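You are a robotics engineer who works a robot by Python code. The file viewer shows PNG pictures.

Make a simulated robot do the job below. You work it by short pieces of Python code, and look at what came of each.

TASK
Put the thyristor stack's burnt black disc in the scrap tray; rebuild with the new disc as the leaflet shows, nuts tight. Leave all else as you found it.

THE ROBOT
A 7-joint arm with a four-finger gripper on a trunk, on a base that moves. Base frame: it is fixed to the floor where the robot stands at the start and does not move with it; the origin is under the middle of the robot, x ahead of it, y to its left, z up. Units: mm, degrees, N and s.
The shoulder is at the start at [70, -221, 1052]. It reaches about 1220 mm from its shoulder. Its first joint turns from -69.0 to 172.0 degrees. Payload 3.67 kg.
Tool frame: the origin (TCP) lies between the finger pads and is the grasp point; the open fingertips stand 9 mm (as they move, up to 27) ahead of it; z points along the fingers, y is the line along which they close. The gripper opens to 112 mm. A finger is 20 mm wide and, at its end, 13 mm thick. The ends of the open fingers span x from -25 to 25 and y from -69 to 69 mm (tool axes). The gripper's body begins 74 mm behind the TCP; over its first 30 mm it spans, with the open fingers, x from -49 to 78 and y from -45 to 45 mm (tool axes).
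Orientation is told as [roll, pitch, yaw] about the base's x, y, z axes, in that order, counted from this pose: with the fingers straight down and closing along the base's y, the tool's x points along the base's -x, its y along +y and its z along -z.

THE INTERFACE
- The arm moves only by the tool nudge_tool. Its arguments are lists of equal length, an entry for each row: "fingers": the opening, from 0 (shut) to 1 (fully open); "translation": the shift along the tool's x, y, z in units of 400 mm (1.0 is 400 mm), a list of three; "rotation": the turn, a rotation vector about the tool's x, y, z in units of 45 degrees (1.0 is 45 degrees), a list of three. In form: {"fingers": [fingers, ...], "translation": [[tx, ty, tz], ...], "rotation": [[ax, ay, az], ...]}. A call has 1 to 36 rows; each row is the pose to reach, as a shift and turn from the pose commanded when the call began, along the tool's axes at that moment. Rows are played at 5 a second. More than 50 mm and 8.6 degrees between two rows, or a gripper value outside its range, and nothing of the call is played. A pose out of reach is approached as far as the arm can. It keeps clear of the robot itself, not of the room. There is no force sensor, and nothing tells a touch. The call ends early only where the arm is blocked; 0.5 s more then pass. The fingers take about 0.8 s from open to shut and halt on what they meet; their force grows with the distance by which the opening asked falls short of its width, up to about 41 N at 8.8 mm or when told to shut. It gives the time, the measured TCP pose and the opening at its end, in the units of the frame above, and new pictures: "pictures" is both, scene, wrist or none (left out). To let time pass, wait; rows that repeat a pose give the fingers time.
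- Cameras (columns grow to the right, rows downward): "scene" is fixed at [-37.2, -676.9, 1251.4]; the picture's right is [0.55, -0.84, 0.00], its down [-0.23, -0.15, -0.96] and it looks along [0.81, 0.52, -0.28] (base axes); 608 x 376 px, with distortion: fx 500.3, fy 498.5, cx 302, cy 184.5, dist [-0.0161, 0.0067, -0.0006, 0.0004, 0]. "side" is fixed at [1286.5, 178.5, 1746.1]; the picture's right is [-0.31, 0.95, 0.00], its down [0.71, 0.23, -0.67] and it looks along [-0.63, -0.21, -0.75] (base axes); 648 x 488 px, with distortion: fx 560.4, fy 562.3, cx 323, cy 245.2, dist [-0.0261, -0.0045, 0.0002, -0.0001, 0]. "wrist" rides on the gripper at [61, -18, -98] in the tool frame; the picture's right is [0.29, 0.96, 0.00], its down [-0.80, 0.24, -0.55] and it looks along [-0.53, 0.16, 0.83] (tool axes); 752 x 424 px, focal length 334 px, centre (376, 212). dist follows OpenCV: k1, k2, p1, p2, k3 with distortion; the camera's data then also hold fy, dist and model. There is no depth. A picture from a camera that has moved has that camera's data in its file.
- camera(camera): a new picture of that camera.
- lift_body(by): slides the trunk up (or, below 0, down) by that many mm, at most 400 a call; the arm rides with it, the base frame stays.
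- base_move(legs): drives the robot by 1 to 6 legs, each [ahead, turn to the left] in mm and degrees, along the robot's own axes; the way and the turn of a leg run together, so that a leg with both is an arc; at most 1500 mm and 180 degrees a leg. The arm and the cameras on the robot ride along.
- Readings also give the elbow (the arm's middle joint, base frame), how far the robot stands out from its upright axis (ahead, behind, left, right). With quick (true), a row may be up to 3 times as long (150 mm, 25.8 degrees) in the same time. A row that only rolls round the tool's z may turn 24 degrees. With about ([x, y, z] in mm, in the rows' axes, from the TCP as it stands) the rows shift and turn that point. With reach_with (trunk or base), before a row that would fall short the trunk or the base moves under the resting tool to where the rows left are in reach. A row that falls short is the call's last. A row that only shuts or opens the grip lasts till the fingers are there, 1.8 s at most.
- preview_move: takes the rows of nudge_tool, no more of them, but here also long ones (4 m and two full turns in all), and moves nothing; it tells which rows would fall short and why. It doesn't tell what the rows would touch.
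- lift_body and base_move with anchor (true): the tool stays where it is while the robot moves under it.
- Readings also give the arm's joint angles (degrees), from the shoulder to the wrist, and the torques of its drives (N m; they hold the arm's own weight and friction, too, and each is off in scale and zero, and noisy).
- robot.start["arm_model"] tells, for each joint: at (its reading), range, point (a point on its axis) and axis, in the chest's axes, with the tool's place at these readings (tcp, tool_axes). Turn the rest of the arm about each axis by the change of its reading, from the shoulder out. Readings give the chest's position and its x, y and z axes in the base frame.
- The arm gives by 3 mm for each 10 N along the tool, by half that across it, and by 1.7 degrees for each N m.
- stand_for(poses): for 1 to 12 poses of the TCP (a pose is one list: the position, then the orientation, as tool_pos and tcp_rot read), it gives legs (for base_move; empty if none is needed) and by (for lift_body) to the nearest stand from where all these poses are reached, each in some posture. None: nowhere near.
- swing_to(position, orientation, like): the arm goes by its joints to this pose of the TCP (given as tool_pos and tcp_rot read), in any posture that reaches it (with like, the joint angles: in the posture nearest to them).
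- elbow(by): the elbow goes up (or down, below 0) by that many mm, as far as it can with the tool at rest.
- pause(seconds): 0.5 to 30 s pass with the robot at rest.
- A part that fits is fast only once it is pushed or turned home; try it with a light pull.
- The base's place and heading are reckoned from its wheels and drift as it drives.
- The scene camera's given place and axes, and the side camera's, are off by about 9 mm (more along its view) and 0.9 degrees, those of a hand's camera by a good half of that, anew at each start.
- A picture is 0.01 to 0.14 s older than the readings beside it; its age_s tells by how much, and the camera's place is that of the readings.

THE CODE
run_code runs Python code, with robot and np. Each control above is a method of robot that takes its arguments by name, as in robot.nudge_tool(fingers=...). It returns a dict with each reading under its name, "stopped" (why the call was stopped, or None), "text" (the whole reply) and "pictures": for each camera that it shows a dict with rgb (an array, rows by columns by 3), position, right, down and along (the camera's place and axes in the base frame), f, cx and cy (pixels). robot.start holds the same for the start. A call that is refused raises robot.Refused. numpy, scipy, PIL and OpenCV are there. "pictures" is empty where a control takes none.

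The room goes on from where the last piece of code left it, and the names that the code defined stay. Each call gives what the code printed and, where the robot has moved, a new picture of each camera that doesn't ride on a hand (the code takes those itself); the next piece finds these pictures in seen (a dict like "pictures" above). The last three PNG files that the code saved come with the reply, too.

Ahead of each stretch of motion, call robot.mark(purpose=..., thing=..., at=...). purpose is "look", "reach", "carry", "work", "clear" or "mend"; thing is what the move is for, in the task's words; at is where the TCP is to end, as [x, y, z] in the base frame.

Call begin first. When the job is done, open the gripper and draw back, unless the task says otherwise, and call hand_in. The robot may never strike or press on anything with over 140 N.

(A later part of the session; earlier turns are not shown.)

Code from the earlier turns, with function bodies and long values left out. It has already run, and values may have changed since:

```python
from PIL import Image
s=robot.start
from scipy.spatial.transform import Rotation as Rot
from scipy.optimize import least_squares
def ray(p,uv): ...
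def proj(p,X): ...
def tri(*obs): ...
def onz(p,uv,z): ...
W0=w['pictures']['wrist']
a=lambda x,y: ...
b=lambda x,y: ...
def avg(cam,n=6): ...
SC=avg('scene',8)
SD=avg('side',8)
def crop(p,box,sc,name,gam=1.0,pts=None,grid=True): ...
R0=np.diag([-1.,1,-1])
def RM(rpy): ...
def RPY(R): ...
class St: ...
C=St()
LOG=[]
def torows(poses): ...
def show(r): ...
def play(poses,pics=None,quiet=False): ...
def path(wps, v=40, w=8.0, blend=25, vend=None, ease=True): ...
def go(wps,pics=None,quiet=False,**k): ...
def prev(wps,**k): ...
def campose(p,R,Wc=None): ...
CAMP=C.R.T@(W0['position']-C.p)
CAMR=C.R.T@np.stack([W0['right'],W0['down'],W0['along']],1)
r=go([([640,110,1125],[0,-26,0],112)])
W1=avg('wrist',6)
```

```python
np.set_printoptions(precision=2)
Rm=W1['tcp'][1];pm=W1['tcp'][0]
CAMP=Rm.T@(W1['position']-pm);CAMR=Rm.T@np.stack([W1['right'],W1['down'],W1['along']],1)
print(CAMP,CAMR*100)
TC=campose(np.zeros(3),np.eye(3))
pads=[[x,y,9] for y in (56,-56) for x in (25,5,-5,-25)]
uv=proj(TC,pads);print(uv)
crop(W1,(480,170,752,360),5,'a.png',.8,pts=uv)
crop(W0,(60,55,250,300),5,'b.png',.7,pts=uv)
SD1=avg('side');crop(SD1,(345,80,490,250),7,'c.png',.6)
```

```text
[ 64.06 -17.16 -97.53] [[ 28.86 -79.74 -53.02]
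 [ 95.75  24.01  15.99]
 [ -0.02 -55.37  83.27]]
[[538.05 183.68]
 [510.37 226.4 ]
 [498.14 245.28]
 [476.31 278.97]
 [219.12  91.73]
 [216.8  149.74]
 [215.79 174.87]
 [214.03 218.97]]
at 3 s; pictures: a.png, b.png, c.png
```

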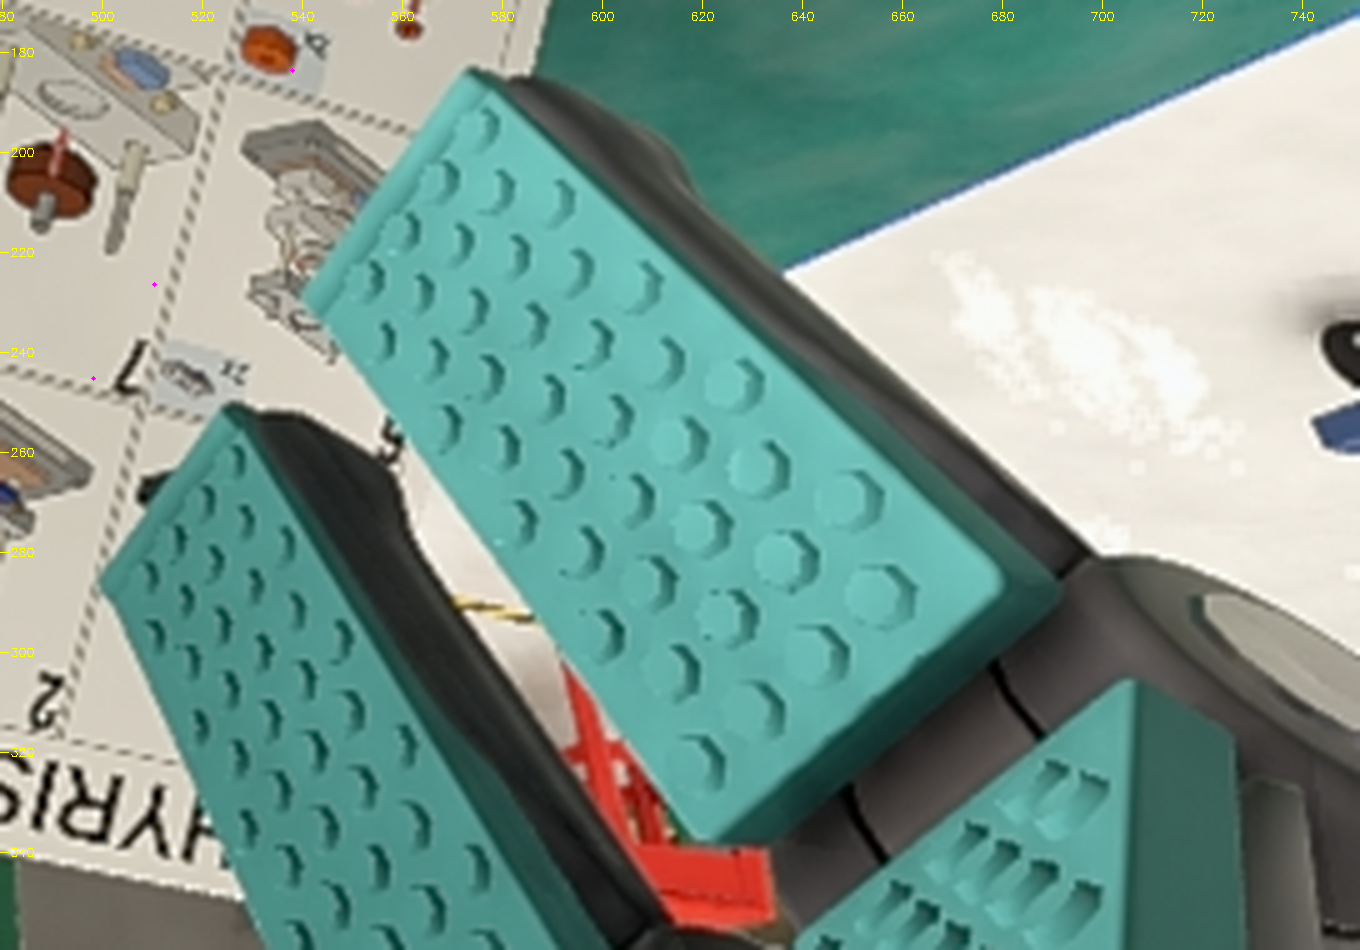

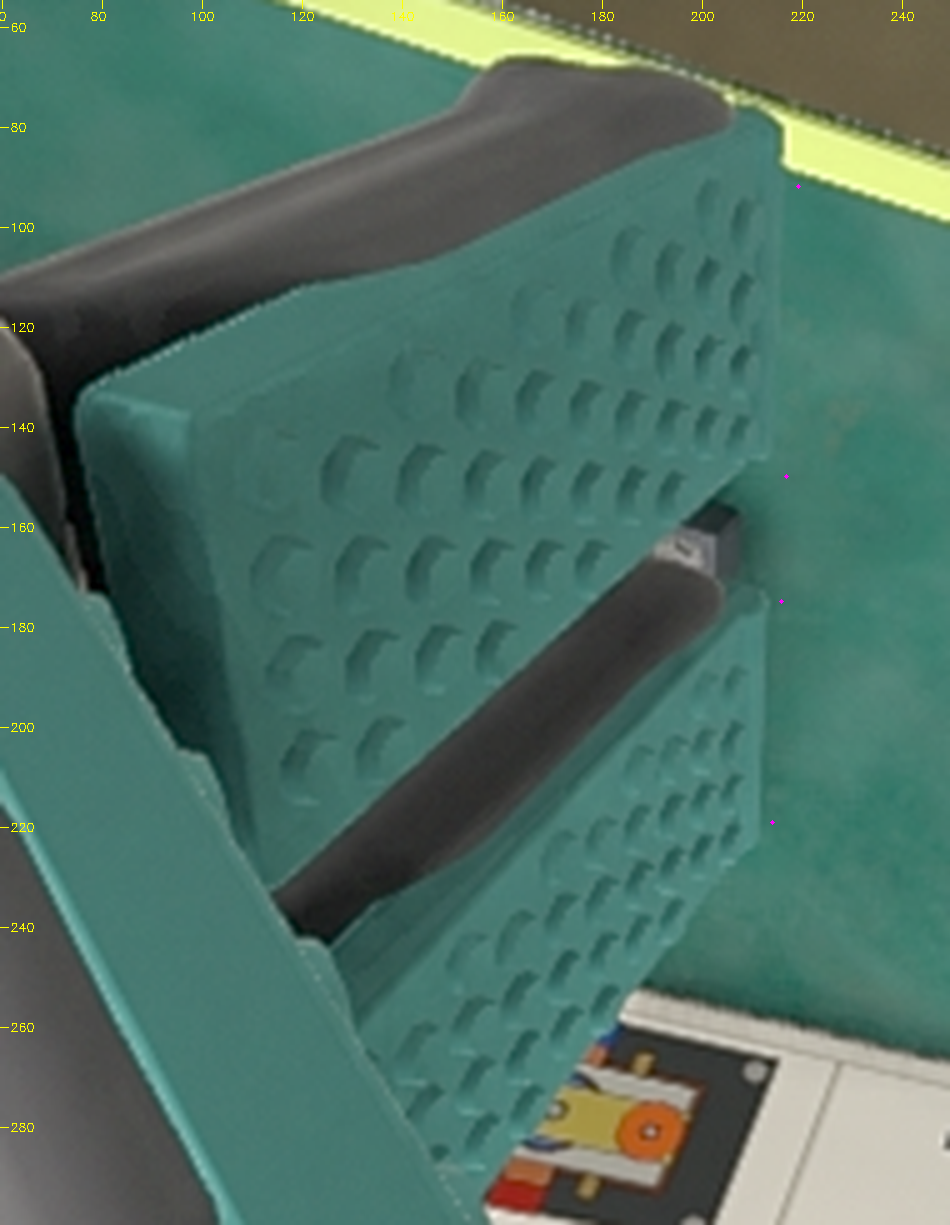

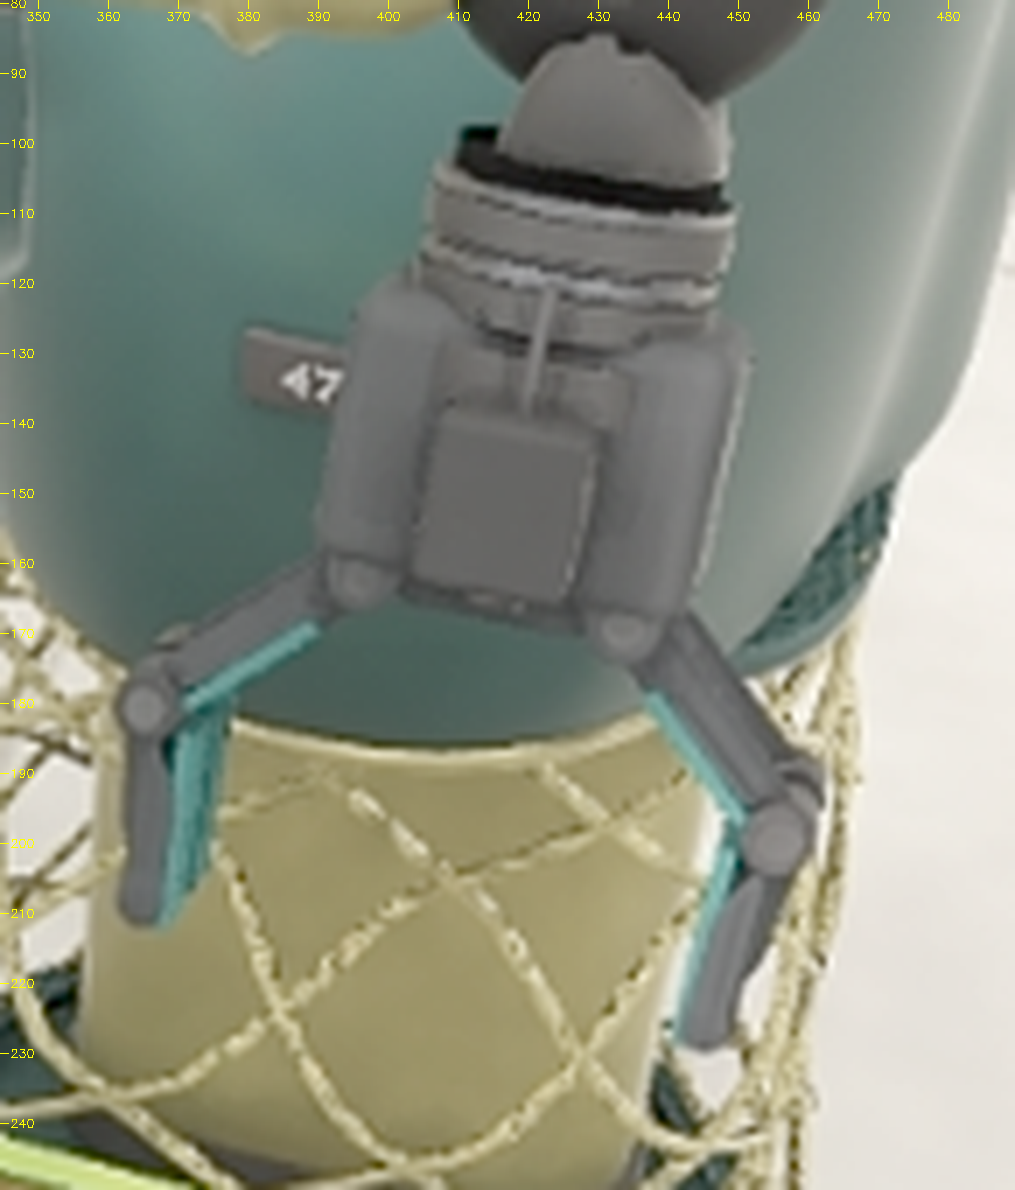

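```python
CAMP0=np.array([61.,-18,-98]);CAMR0=CAMR.copy()
u_,_,vt=np.linalg.svd(CAMR0);CAMR0=u_@vt
padobs=np.array([(574,183.5),(540,229.5),(526,250.3),(499.5,286),(215.5,79),(213,146),(212.5,173),(211,224)])
def wcam(x,p=np.zeros(3),R=np.eye(3)):
    cr=R@Rot.from_rotvec(x[3:6],degrees=True).as_matrix()@CAMR0
    return dict(position=p+R@(CAMP0+x[:3]),right=cr[:,0],down=cr[:,1],along=cr[:,2],f=334.,cx=376.,cy=212.)
def f(x):
    P=np.array([[a_,y,9] for y in (x[6],-x[6]) for a_ in (x[7],x[8],-x[8],-x[7])])
    return np.r_[(proj(wcam(x),P)-padobs).ravel(),x[:3]/5,x[3:6]/.5,(x[6]-56.5)/.7,(x[7]-24.7)/.4,(x[8]-5.2)/.4]
o=least_squares(f,np.r_[np.zeros(6),56,25,5]);print(o.x,o.fun)
XW=o.x[:6]
print('tcp from cam',W1['position']-Rm@CAMP0, W0['position']-RM([0,0,0])@CAMP0)
print(r['text'])
W1c=wcam(XW,C.p,C.R);print(proj(W1c,[[660,83,1009],[955,1.4,1102],[815,5,830]]))
```

```text
[-4.08 -3.07 11.13 -0.34 -0.01  0.14 56.58 25.01  4.93] [-0.33 -0.65  0.13  0.52 -0.25 -0.06  0.39  0.61 -0.16  0.21  0.3  -0.14 -0.05  0.71 -0.04 -1.24 -0.82 -0.61  2.23 -0.68 -0.03  0.29  0.12  0.77
 -0.68]
tcp from cam [ 639.05  111.24 1124.85] [ 378.   328.1 1184.1]
clock: 2.7
tool_pos: [641.6, 110.4, 1126.6]
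tcp_rot: [0.2, -25.9, 0.0]
finger_gap: 112.0
joint angles: [119.1, 20.5, 90.9, 109.3, 93.5, 90.8, -91.2]
joint torques: [42.37, -0.56, 25.1, -13.32, -1.35, -0.21, -0.24]
elbow: [504.4, -368.6, 1297.1]
joints allow a turn about the tool's z of: [260.0, -80.0]
trunk travel left (down, up): [-500.0, 340.0]
robot x, y, heading: [-0.5, 1.6, -0.0]
stands out: [667.0, 280.0, 300.0, 438.0]
chest position: [0.1, -1.3, 1052.9]
chest axes: [[1.0, 0.0, -0.0001], [0.0, 1.0, 0.0001], [0.0001, -0.0001, 1.0]]
[[350.28  37.12]
 [211.61 309.23]
 [283.71  48.34]]
at 3 s; pictures: none, as the robot has not moved
```

```python
robot.mark(purpose='reach',thing='left nut (working height that keeps the stack in view)',at=[640,110,1125])
r=robot.lift_body(by=250,anchor=True);show(r);print(r['text'])
W1b=avg('wrist',4);Image.fromarray(W1b['rgb']).save('a.png')
```

```text
t 7.0 pos [641.8, 110.9, 1126.8] rot [0.2, -25.9, 0.0] gap 112.0 stop None | cmd [ 640.  110. 1125.] [  0. -26.   0.] 
  q [105.0, 19.4, 77.7, 118.0, 73.3, 80.9, -78.9] tau [44.83, 0.29, 27.28, -6.43, -1.24, 0.0, -0.25] chest z 1303.4
clock: 7.0
tool_pos: [641.8, 110.9, 1126.8]
tcp_rot: [0.2, -25.9, 0.0]
finger_gap: 112.0
joint angles: [105.0, 19.4, 77.7, 118.0, 73.3, 80.9, -78.9]
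joint torques: [44.83, 0.29, 27.28, -6.43, -1.24, 0.0, -0.25]
elbow: [558.0, -361.8, 1427.5]
trunk travel left (down, up): [-750.0, 90.0]
robot x, y, heading: [-0.5, 1.6, -0.0]
stands out: [668.0, 280.0, 300.0, 437.0]
chest position: [-0.5, -1.0, 1303.4]
chest axes: [[1.0, 0.0, -0.0002], [0.0, 1.0, 0.0002], [0.0002, -0.0002, 1.0]]
at 7 s; pictures: scene, side, a.png
```

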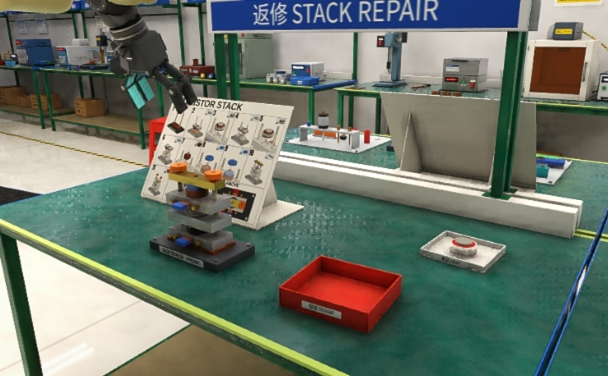

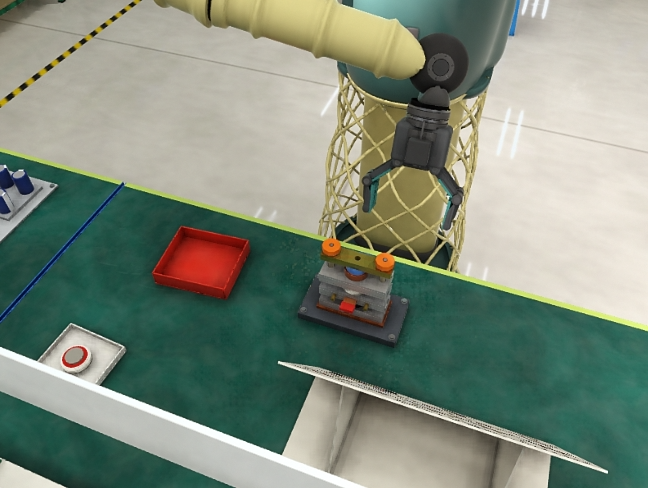

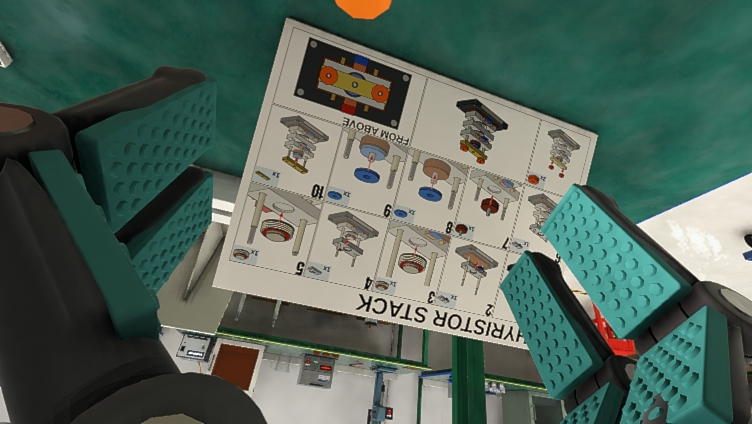

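```python
V={}
def snap(name,cams=('wrist','scene','side'),n=4):
    V[name]={c:avg(c,n) for c in cams};V[name]['p']=C.p.copy();V[name]['R']=C.R.copy();V[name]['r']={k:v for k,v in C.r.items() if k!='pictures'};V[name]['g']=C.r['finger_gap']
    return V[name]
snap('look')
V['start']=dict(wrist=W0,scene=SC,side=SD,p=np.array([377,328.6,1185.5]),R=RM([0,0,-.1]),g=112)
crop(V['look']['scene'],(90,0,220,125),8,'c.png',.6)
robot.mark(purpose='reach',thing='left nut',at=[645,90,1095])
r=go([([645,90,1095],[0,0,-80],112)])
v=snap('n1')
crop(v['wrist'],(0,0,752,424),2,'a.png',.8)
crop(v['scene'],(110,20,260,200),6,'b.png',.6)
```

```text
t 10.1 pos [645.5, 90.3, 1096.0] rot [-0.1, 0.0, -80.0] gap 112.0 stop None | cmd [ 645.   90. 1095.] [  0.   0. -80.] 
  q [97.8, 21.9, 83.1, 106.9, 95.8, 84.0, -15.8] tau [46.95, -0.78, 27.96, -4.74, -0.53, -0.02, -0.15] chest z 1300.8
at 10 s; pictures: scene, side, c.png, a.png, b.png
```

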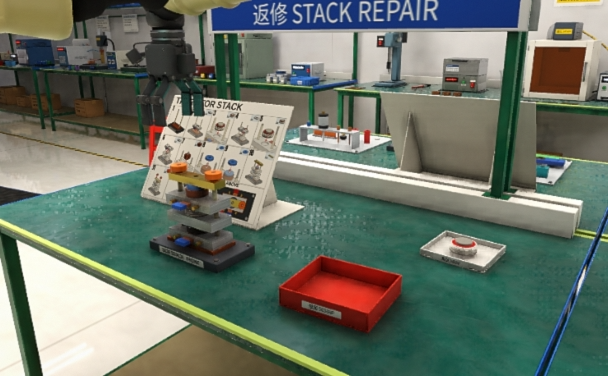

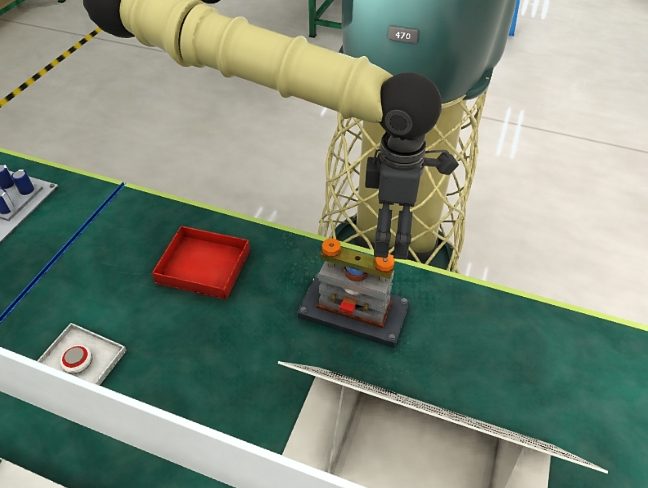

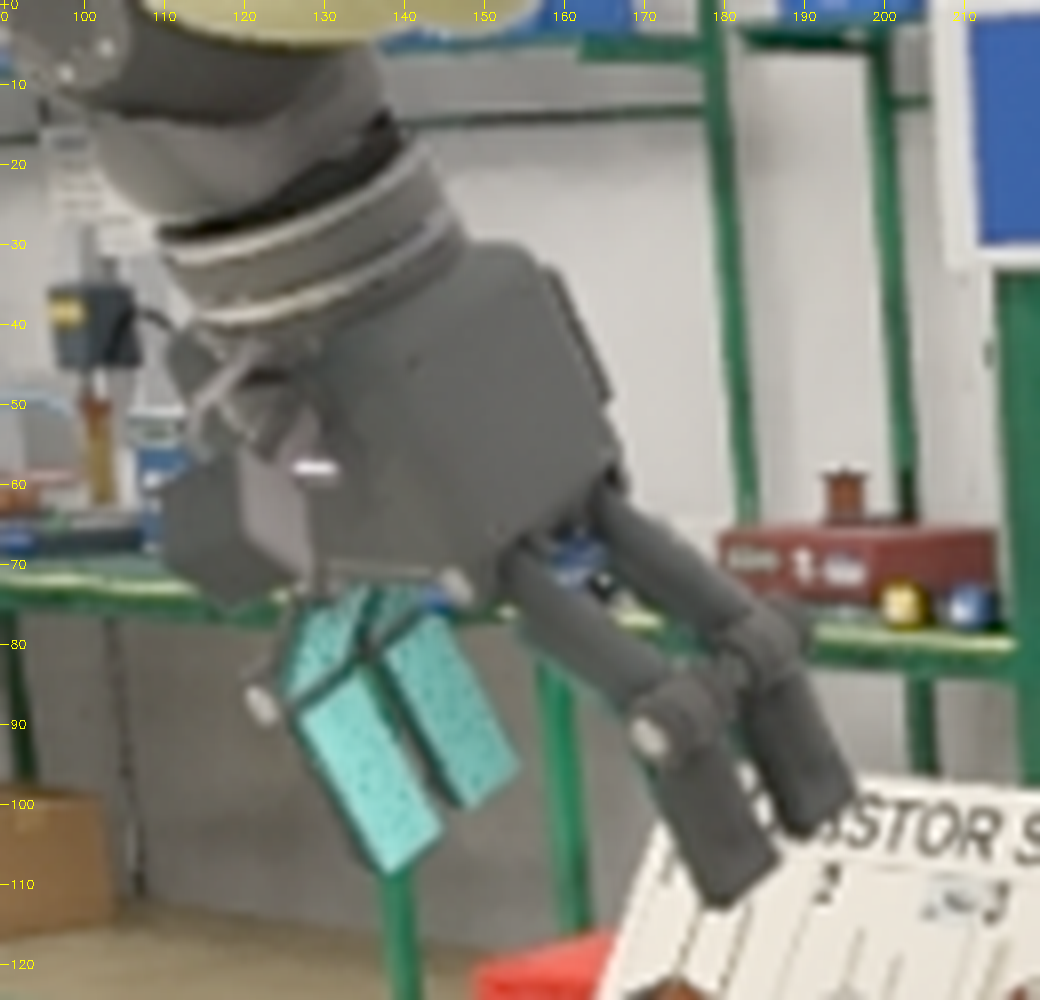

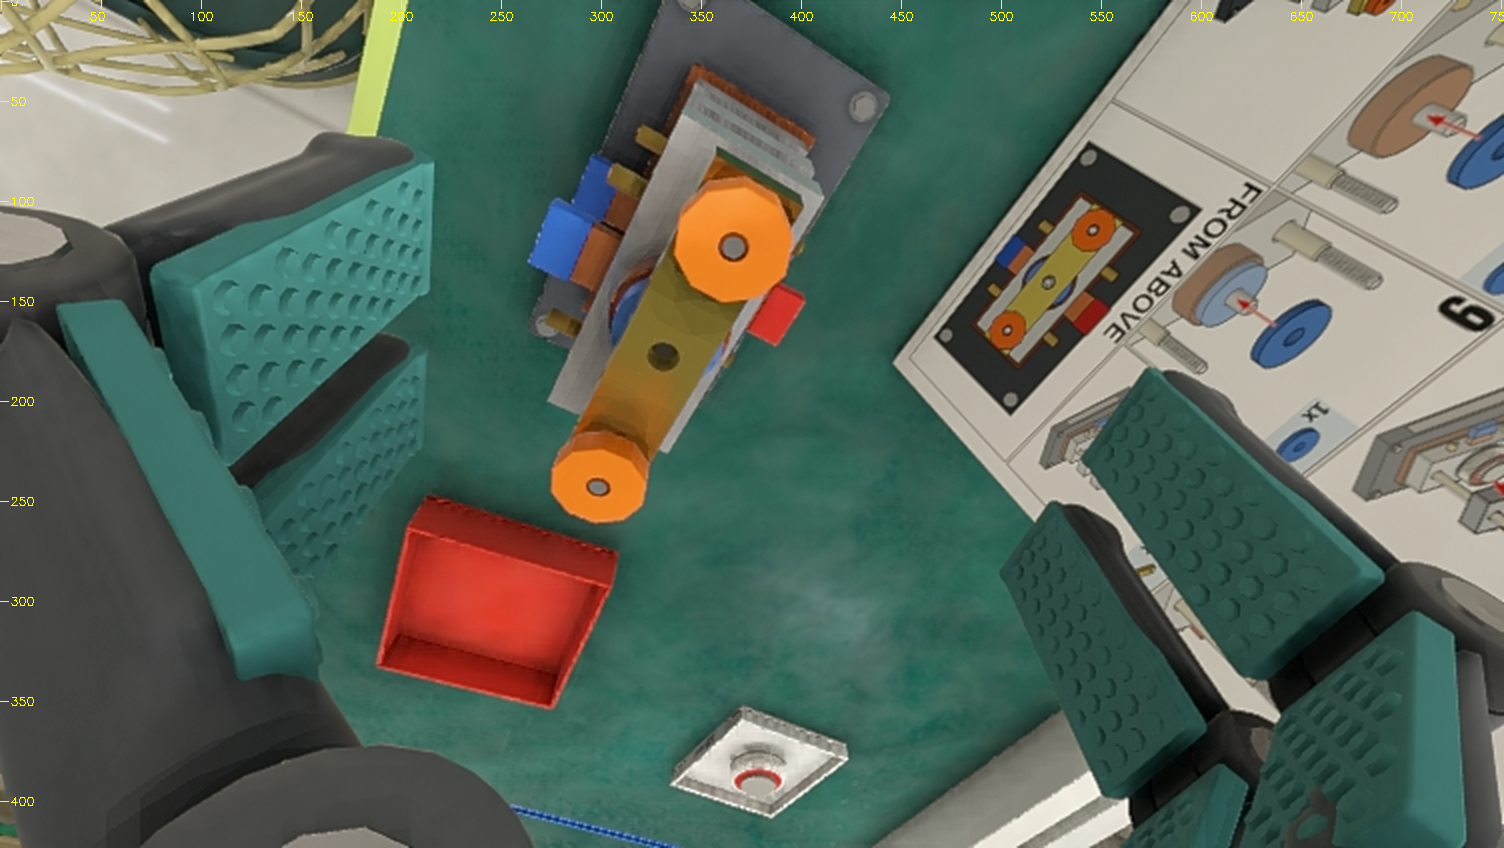

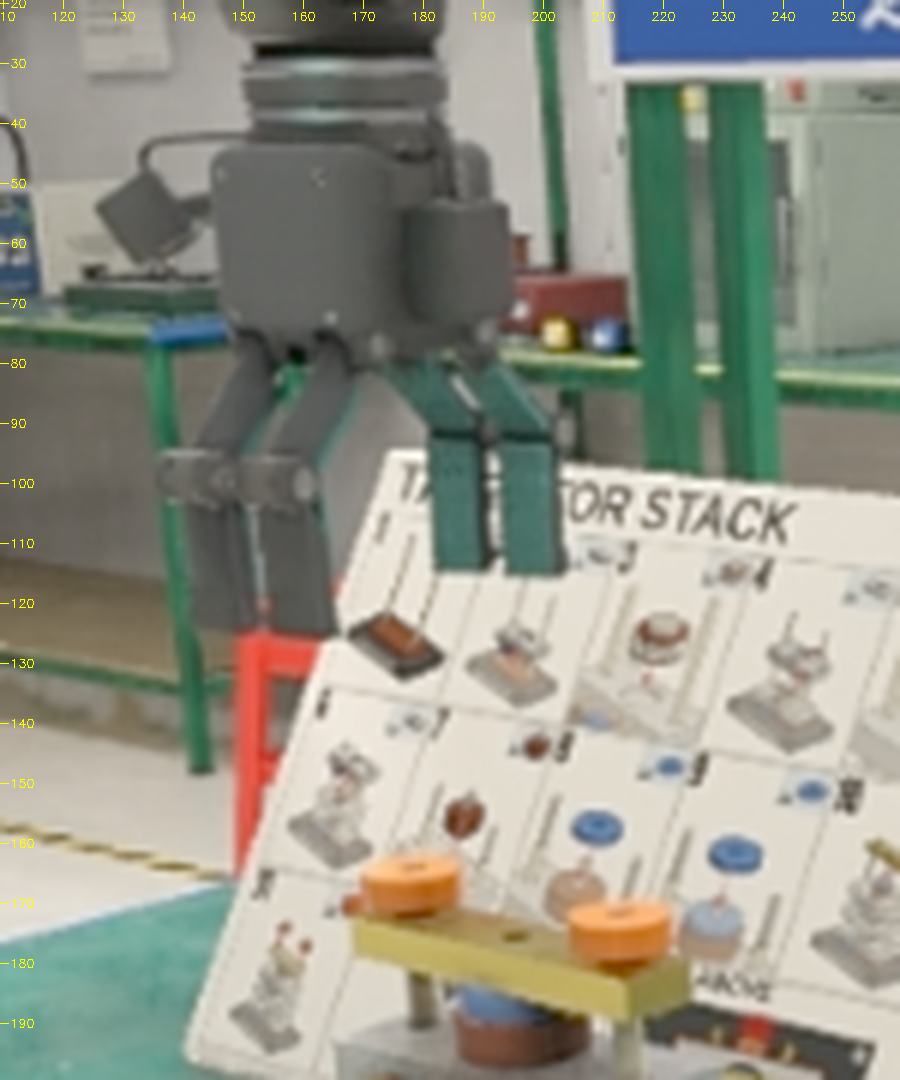

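```python
crop(v['side'],(350,120,480,280),7,'c.png',.6)
robot.mark(purpose='reach',thing='left nut',at=[647,85,1075])
r=go([([647,85,1075],[0,0,-165],112)])
v=snap('n2')
crop(v['wrist'],(0,0,752,424),2,'a.png',.8)
crop(v['scene'],(110,20,260,200),6,'b.png',.6)
```

```text
t 13.1 pos [648.2, 85.9, 1075.9] rot [0.0, 0.1, -165.0] gap 112.0 stop None | cmd [ 647.   85. 1075.] [   0.    0. -165.] 
  q [98.5, 22.0, 79.6, 107.0, 95.5, 80.9, 69.0] tau [48.9, -1.12, 28.82, -4.46, -0.45, -0.25, -0.34] chest z 1303.5
at 13 s; pictures: scene, side, c.png, a.png, b.png
```

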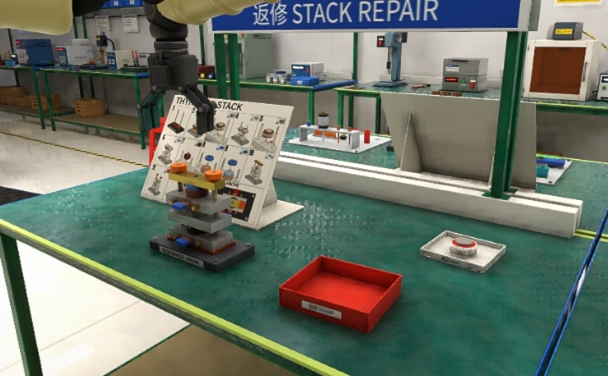

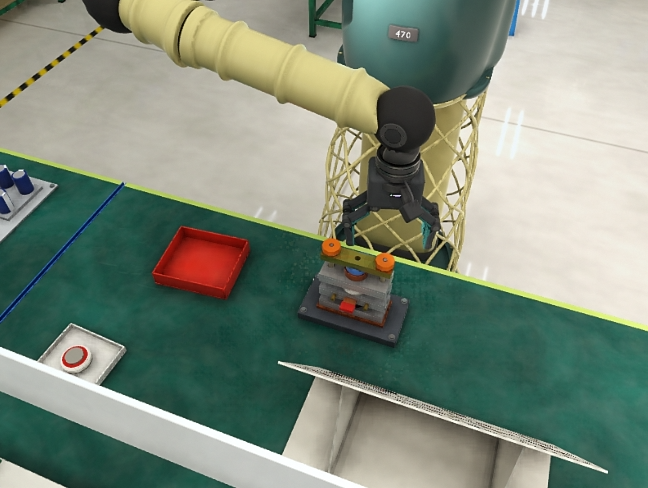

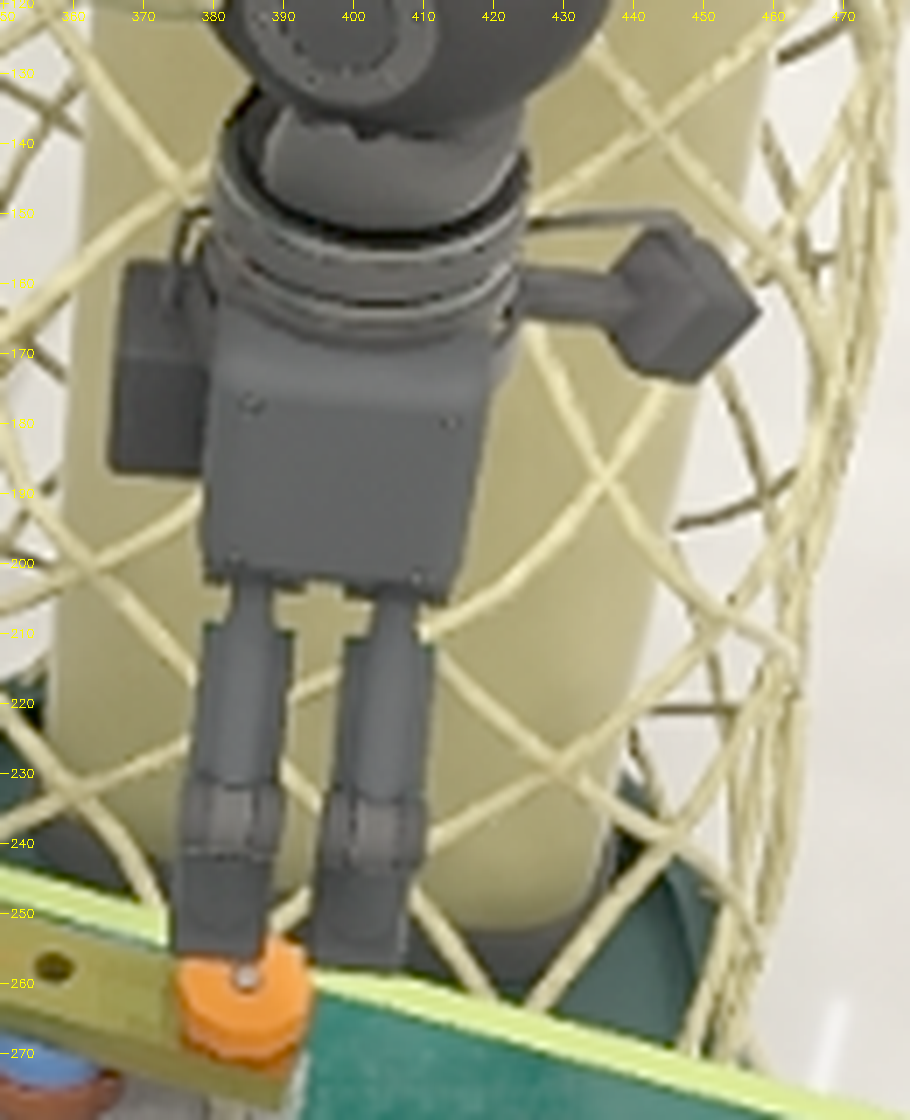

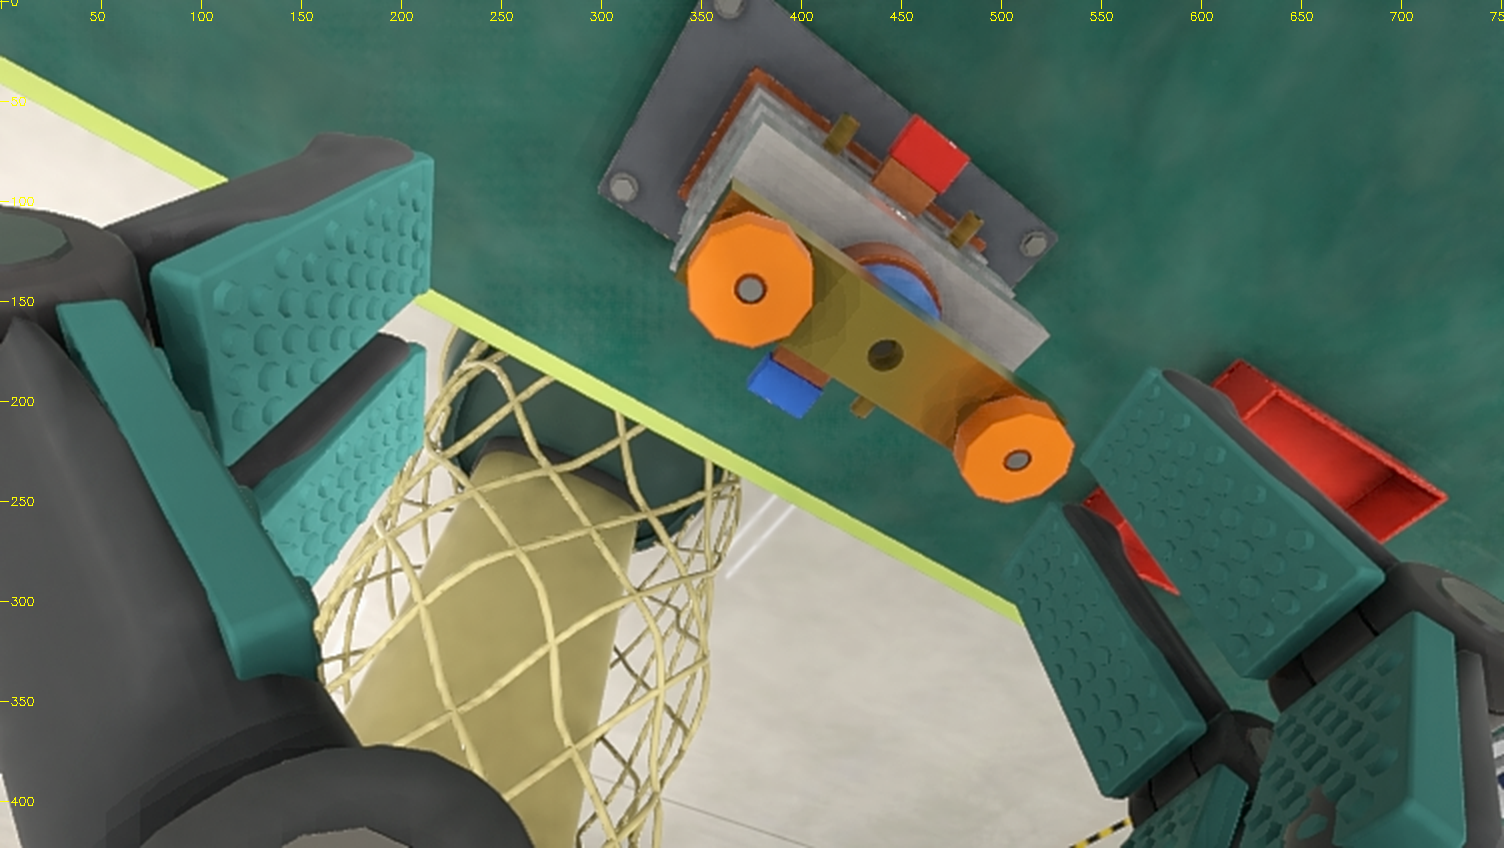

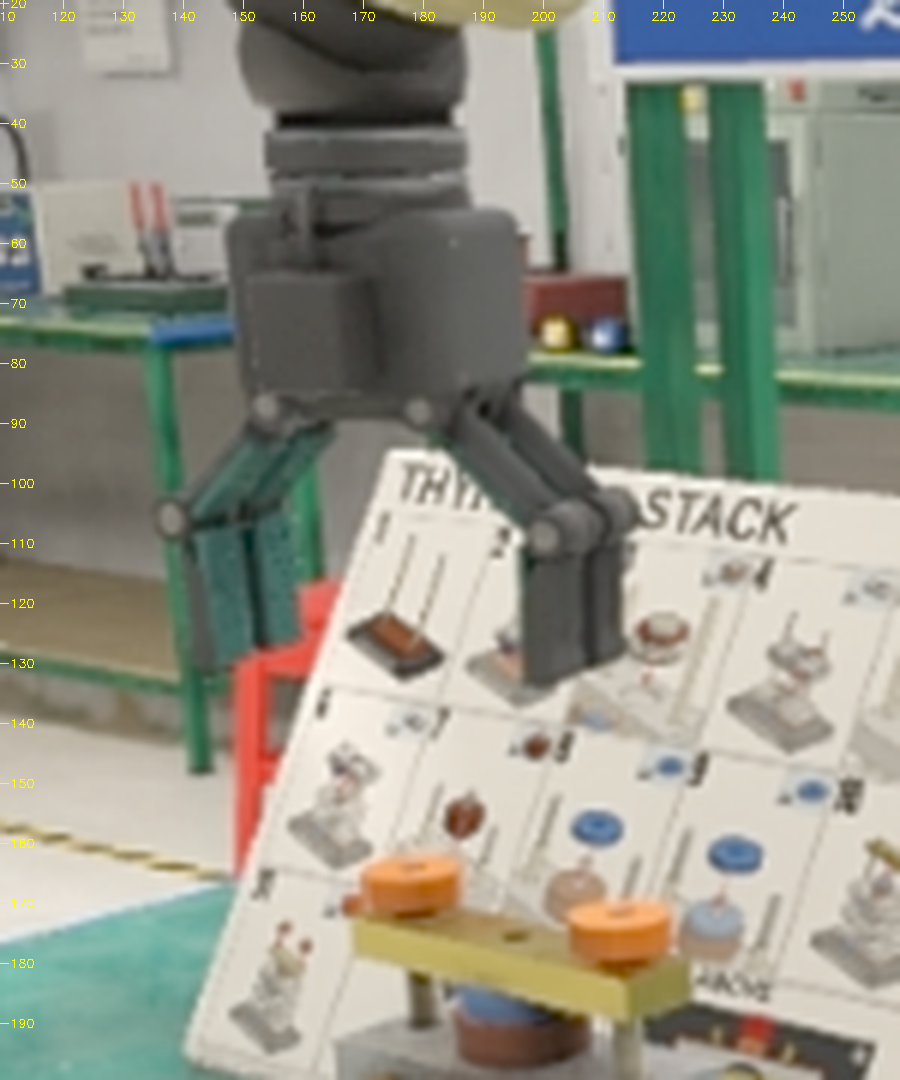

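```python
crop(V['n1']['wrist'],(250,0,460,270),5,'a.png',.8)
crop(V['n2']['wrist'],(290,0,550,260),5,'b.png',.8)
crop(V['n1']['wrist'],(180,230,440,420),5,'c.png',.8)
```

```text
at 13 s; pictures: a.png, b.png, c.png
```

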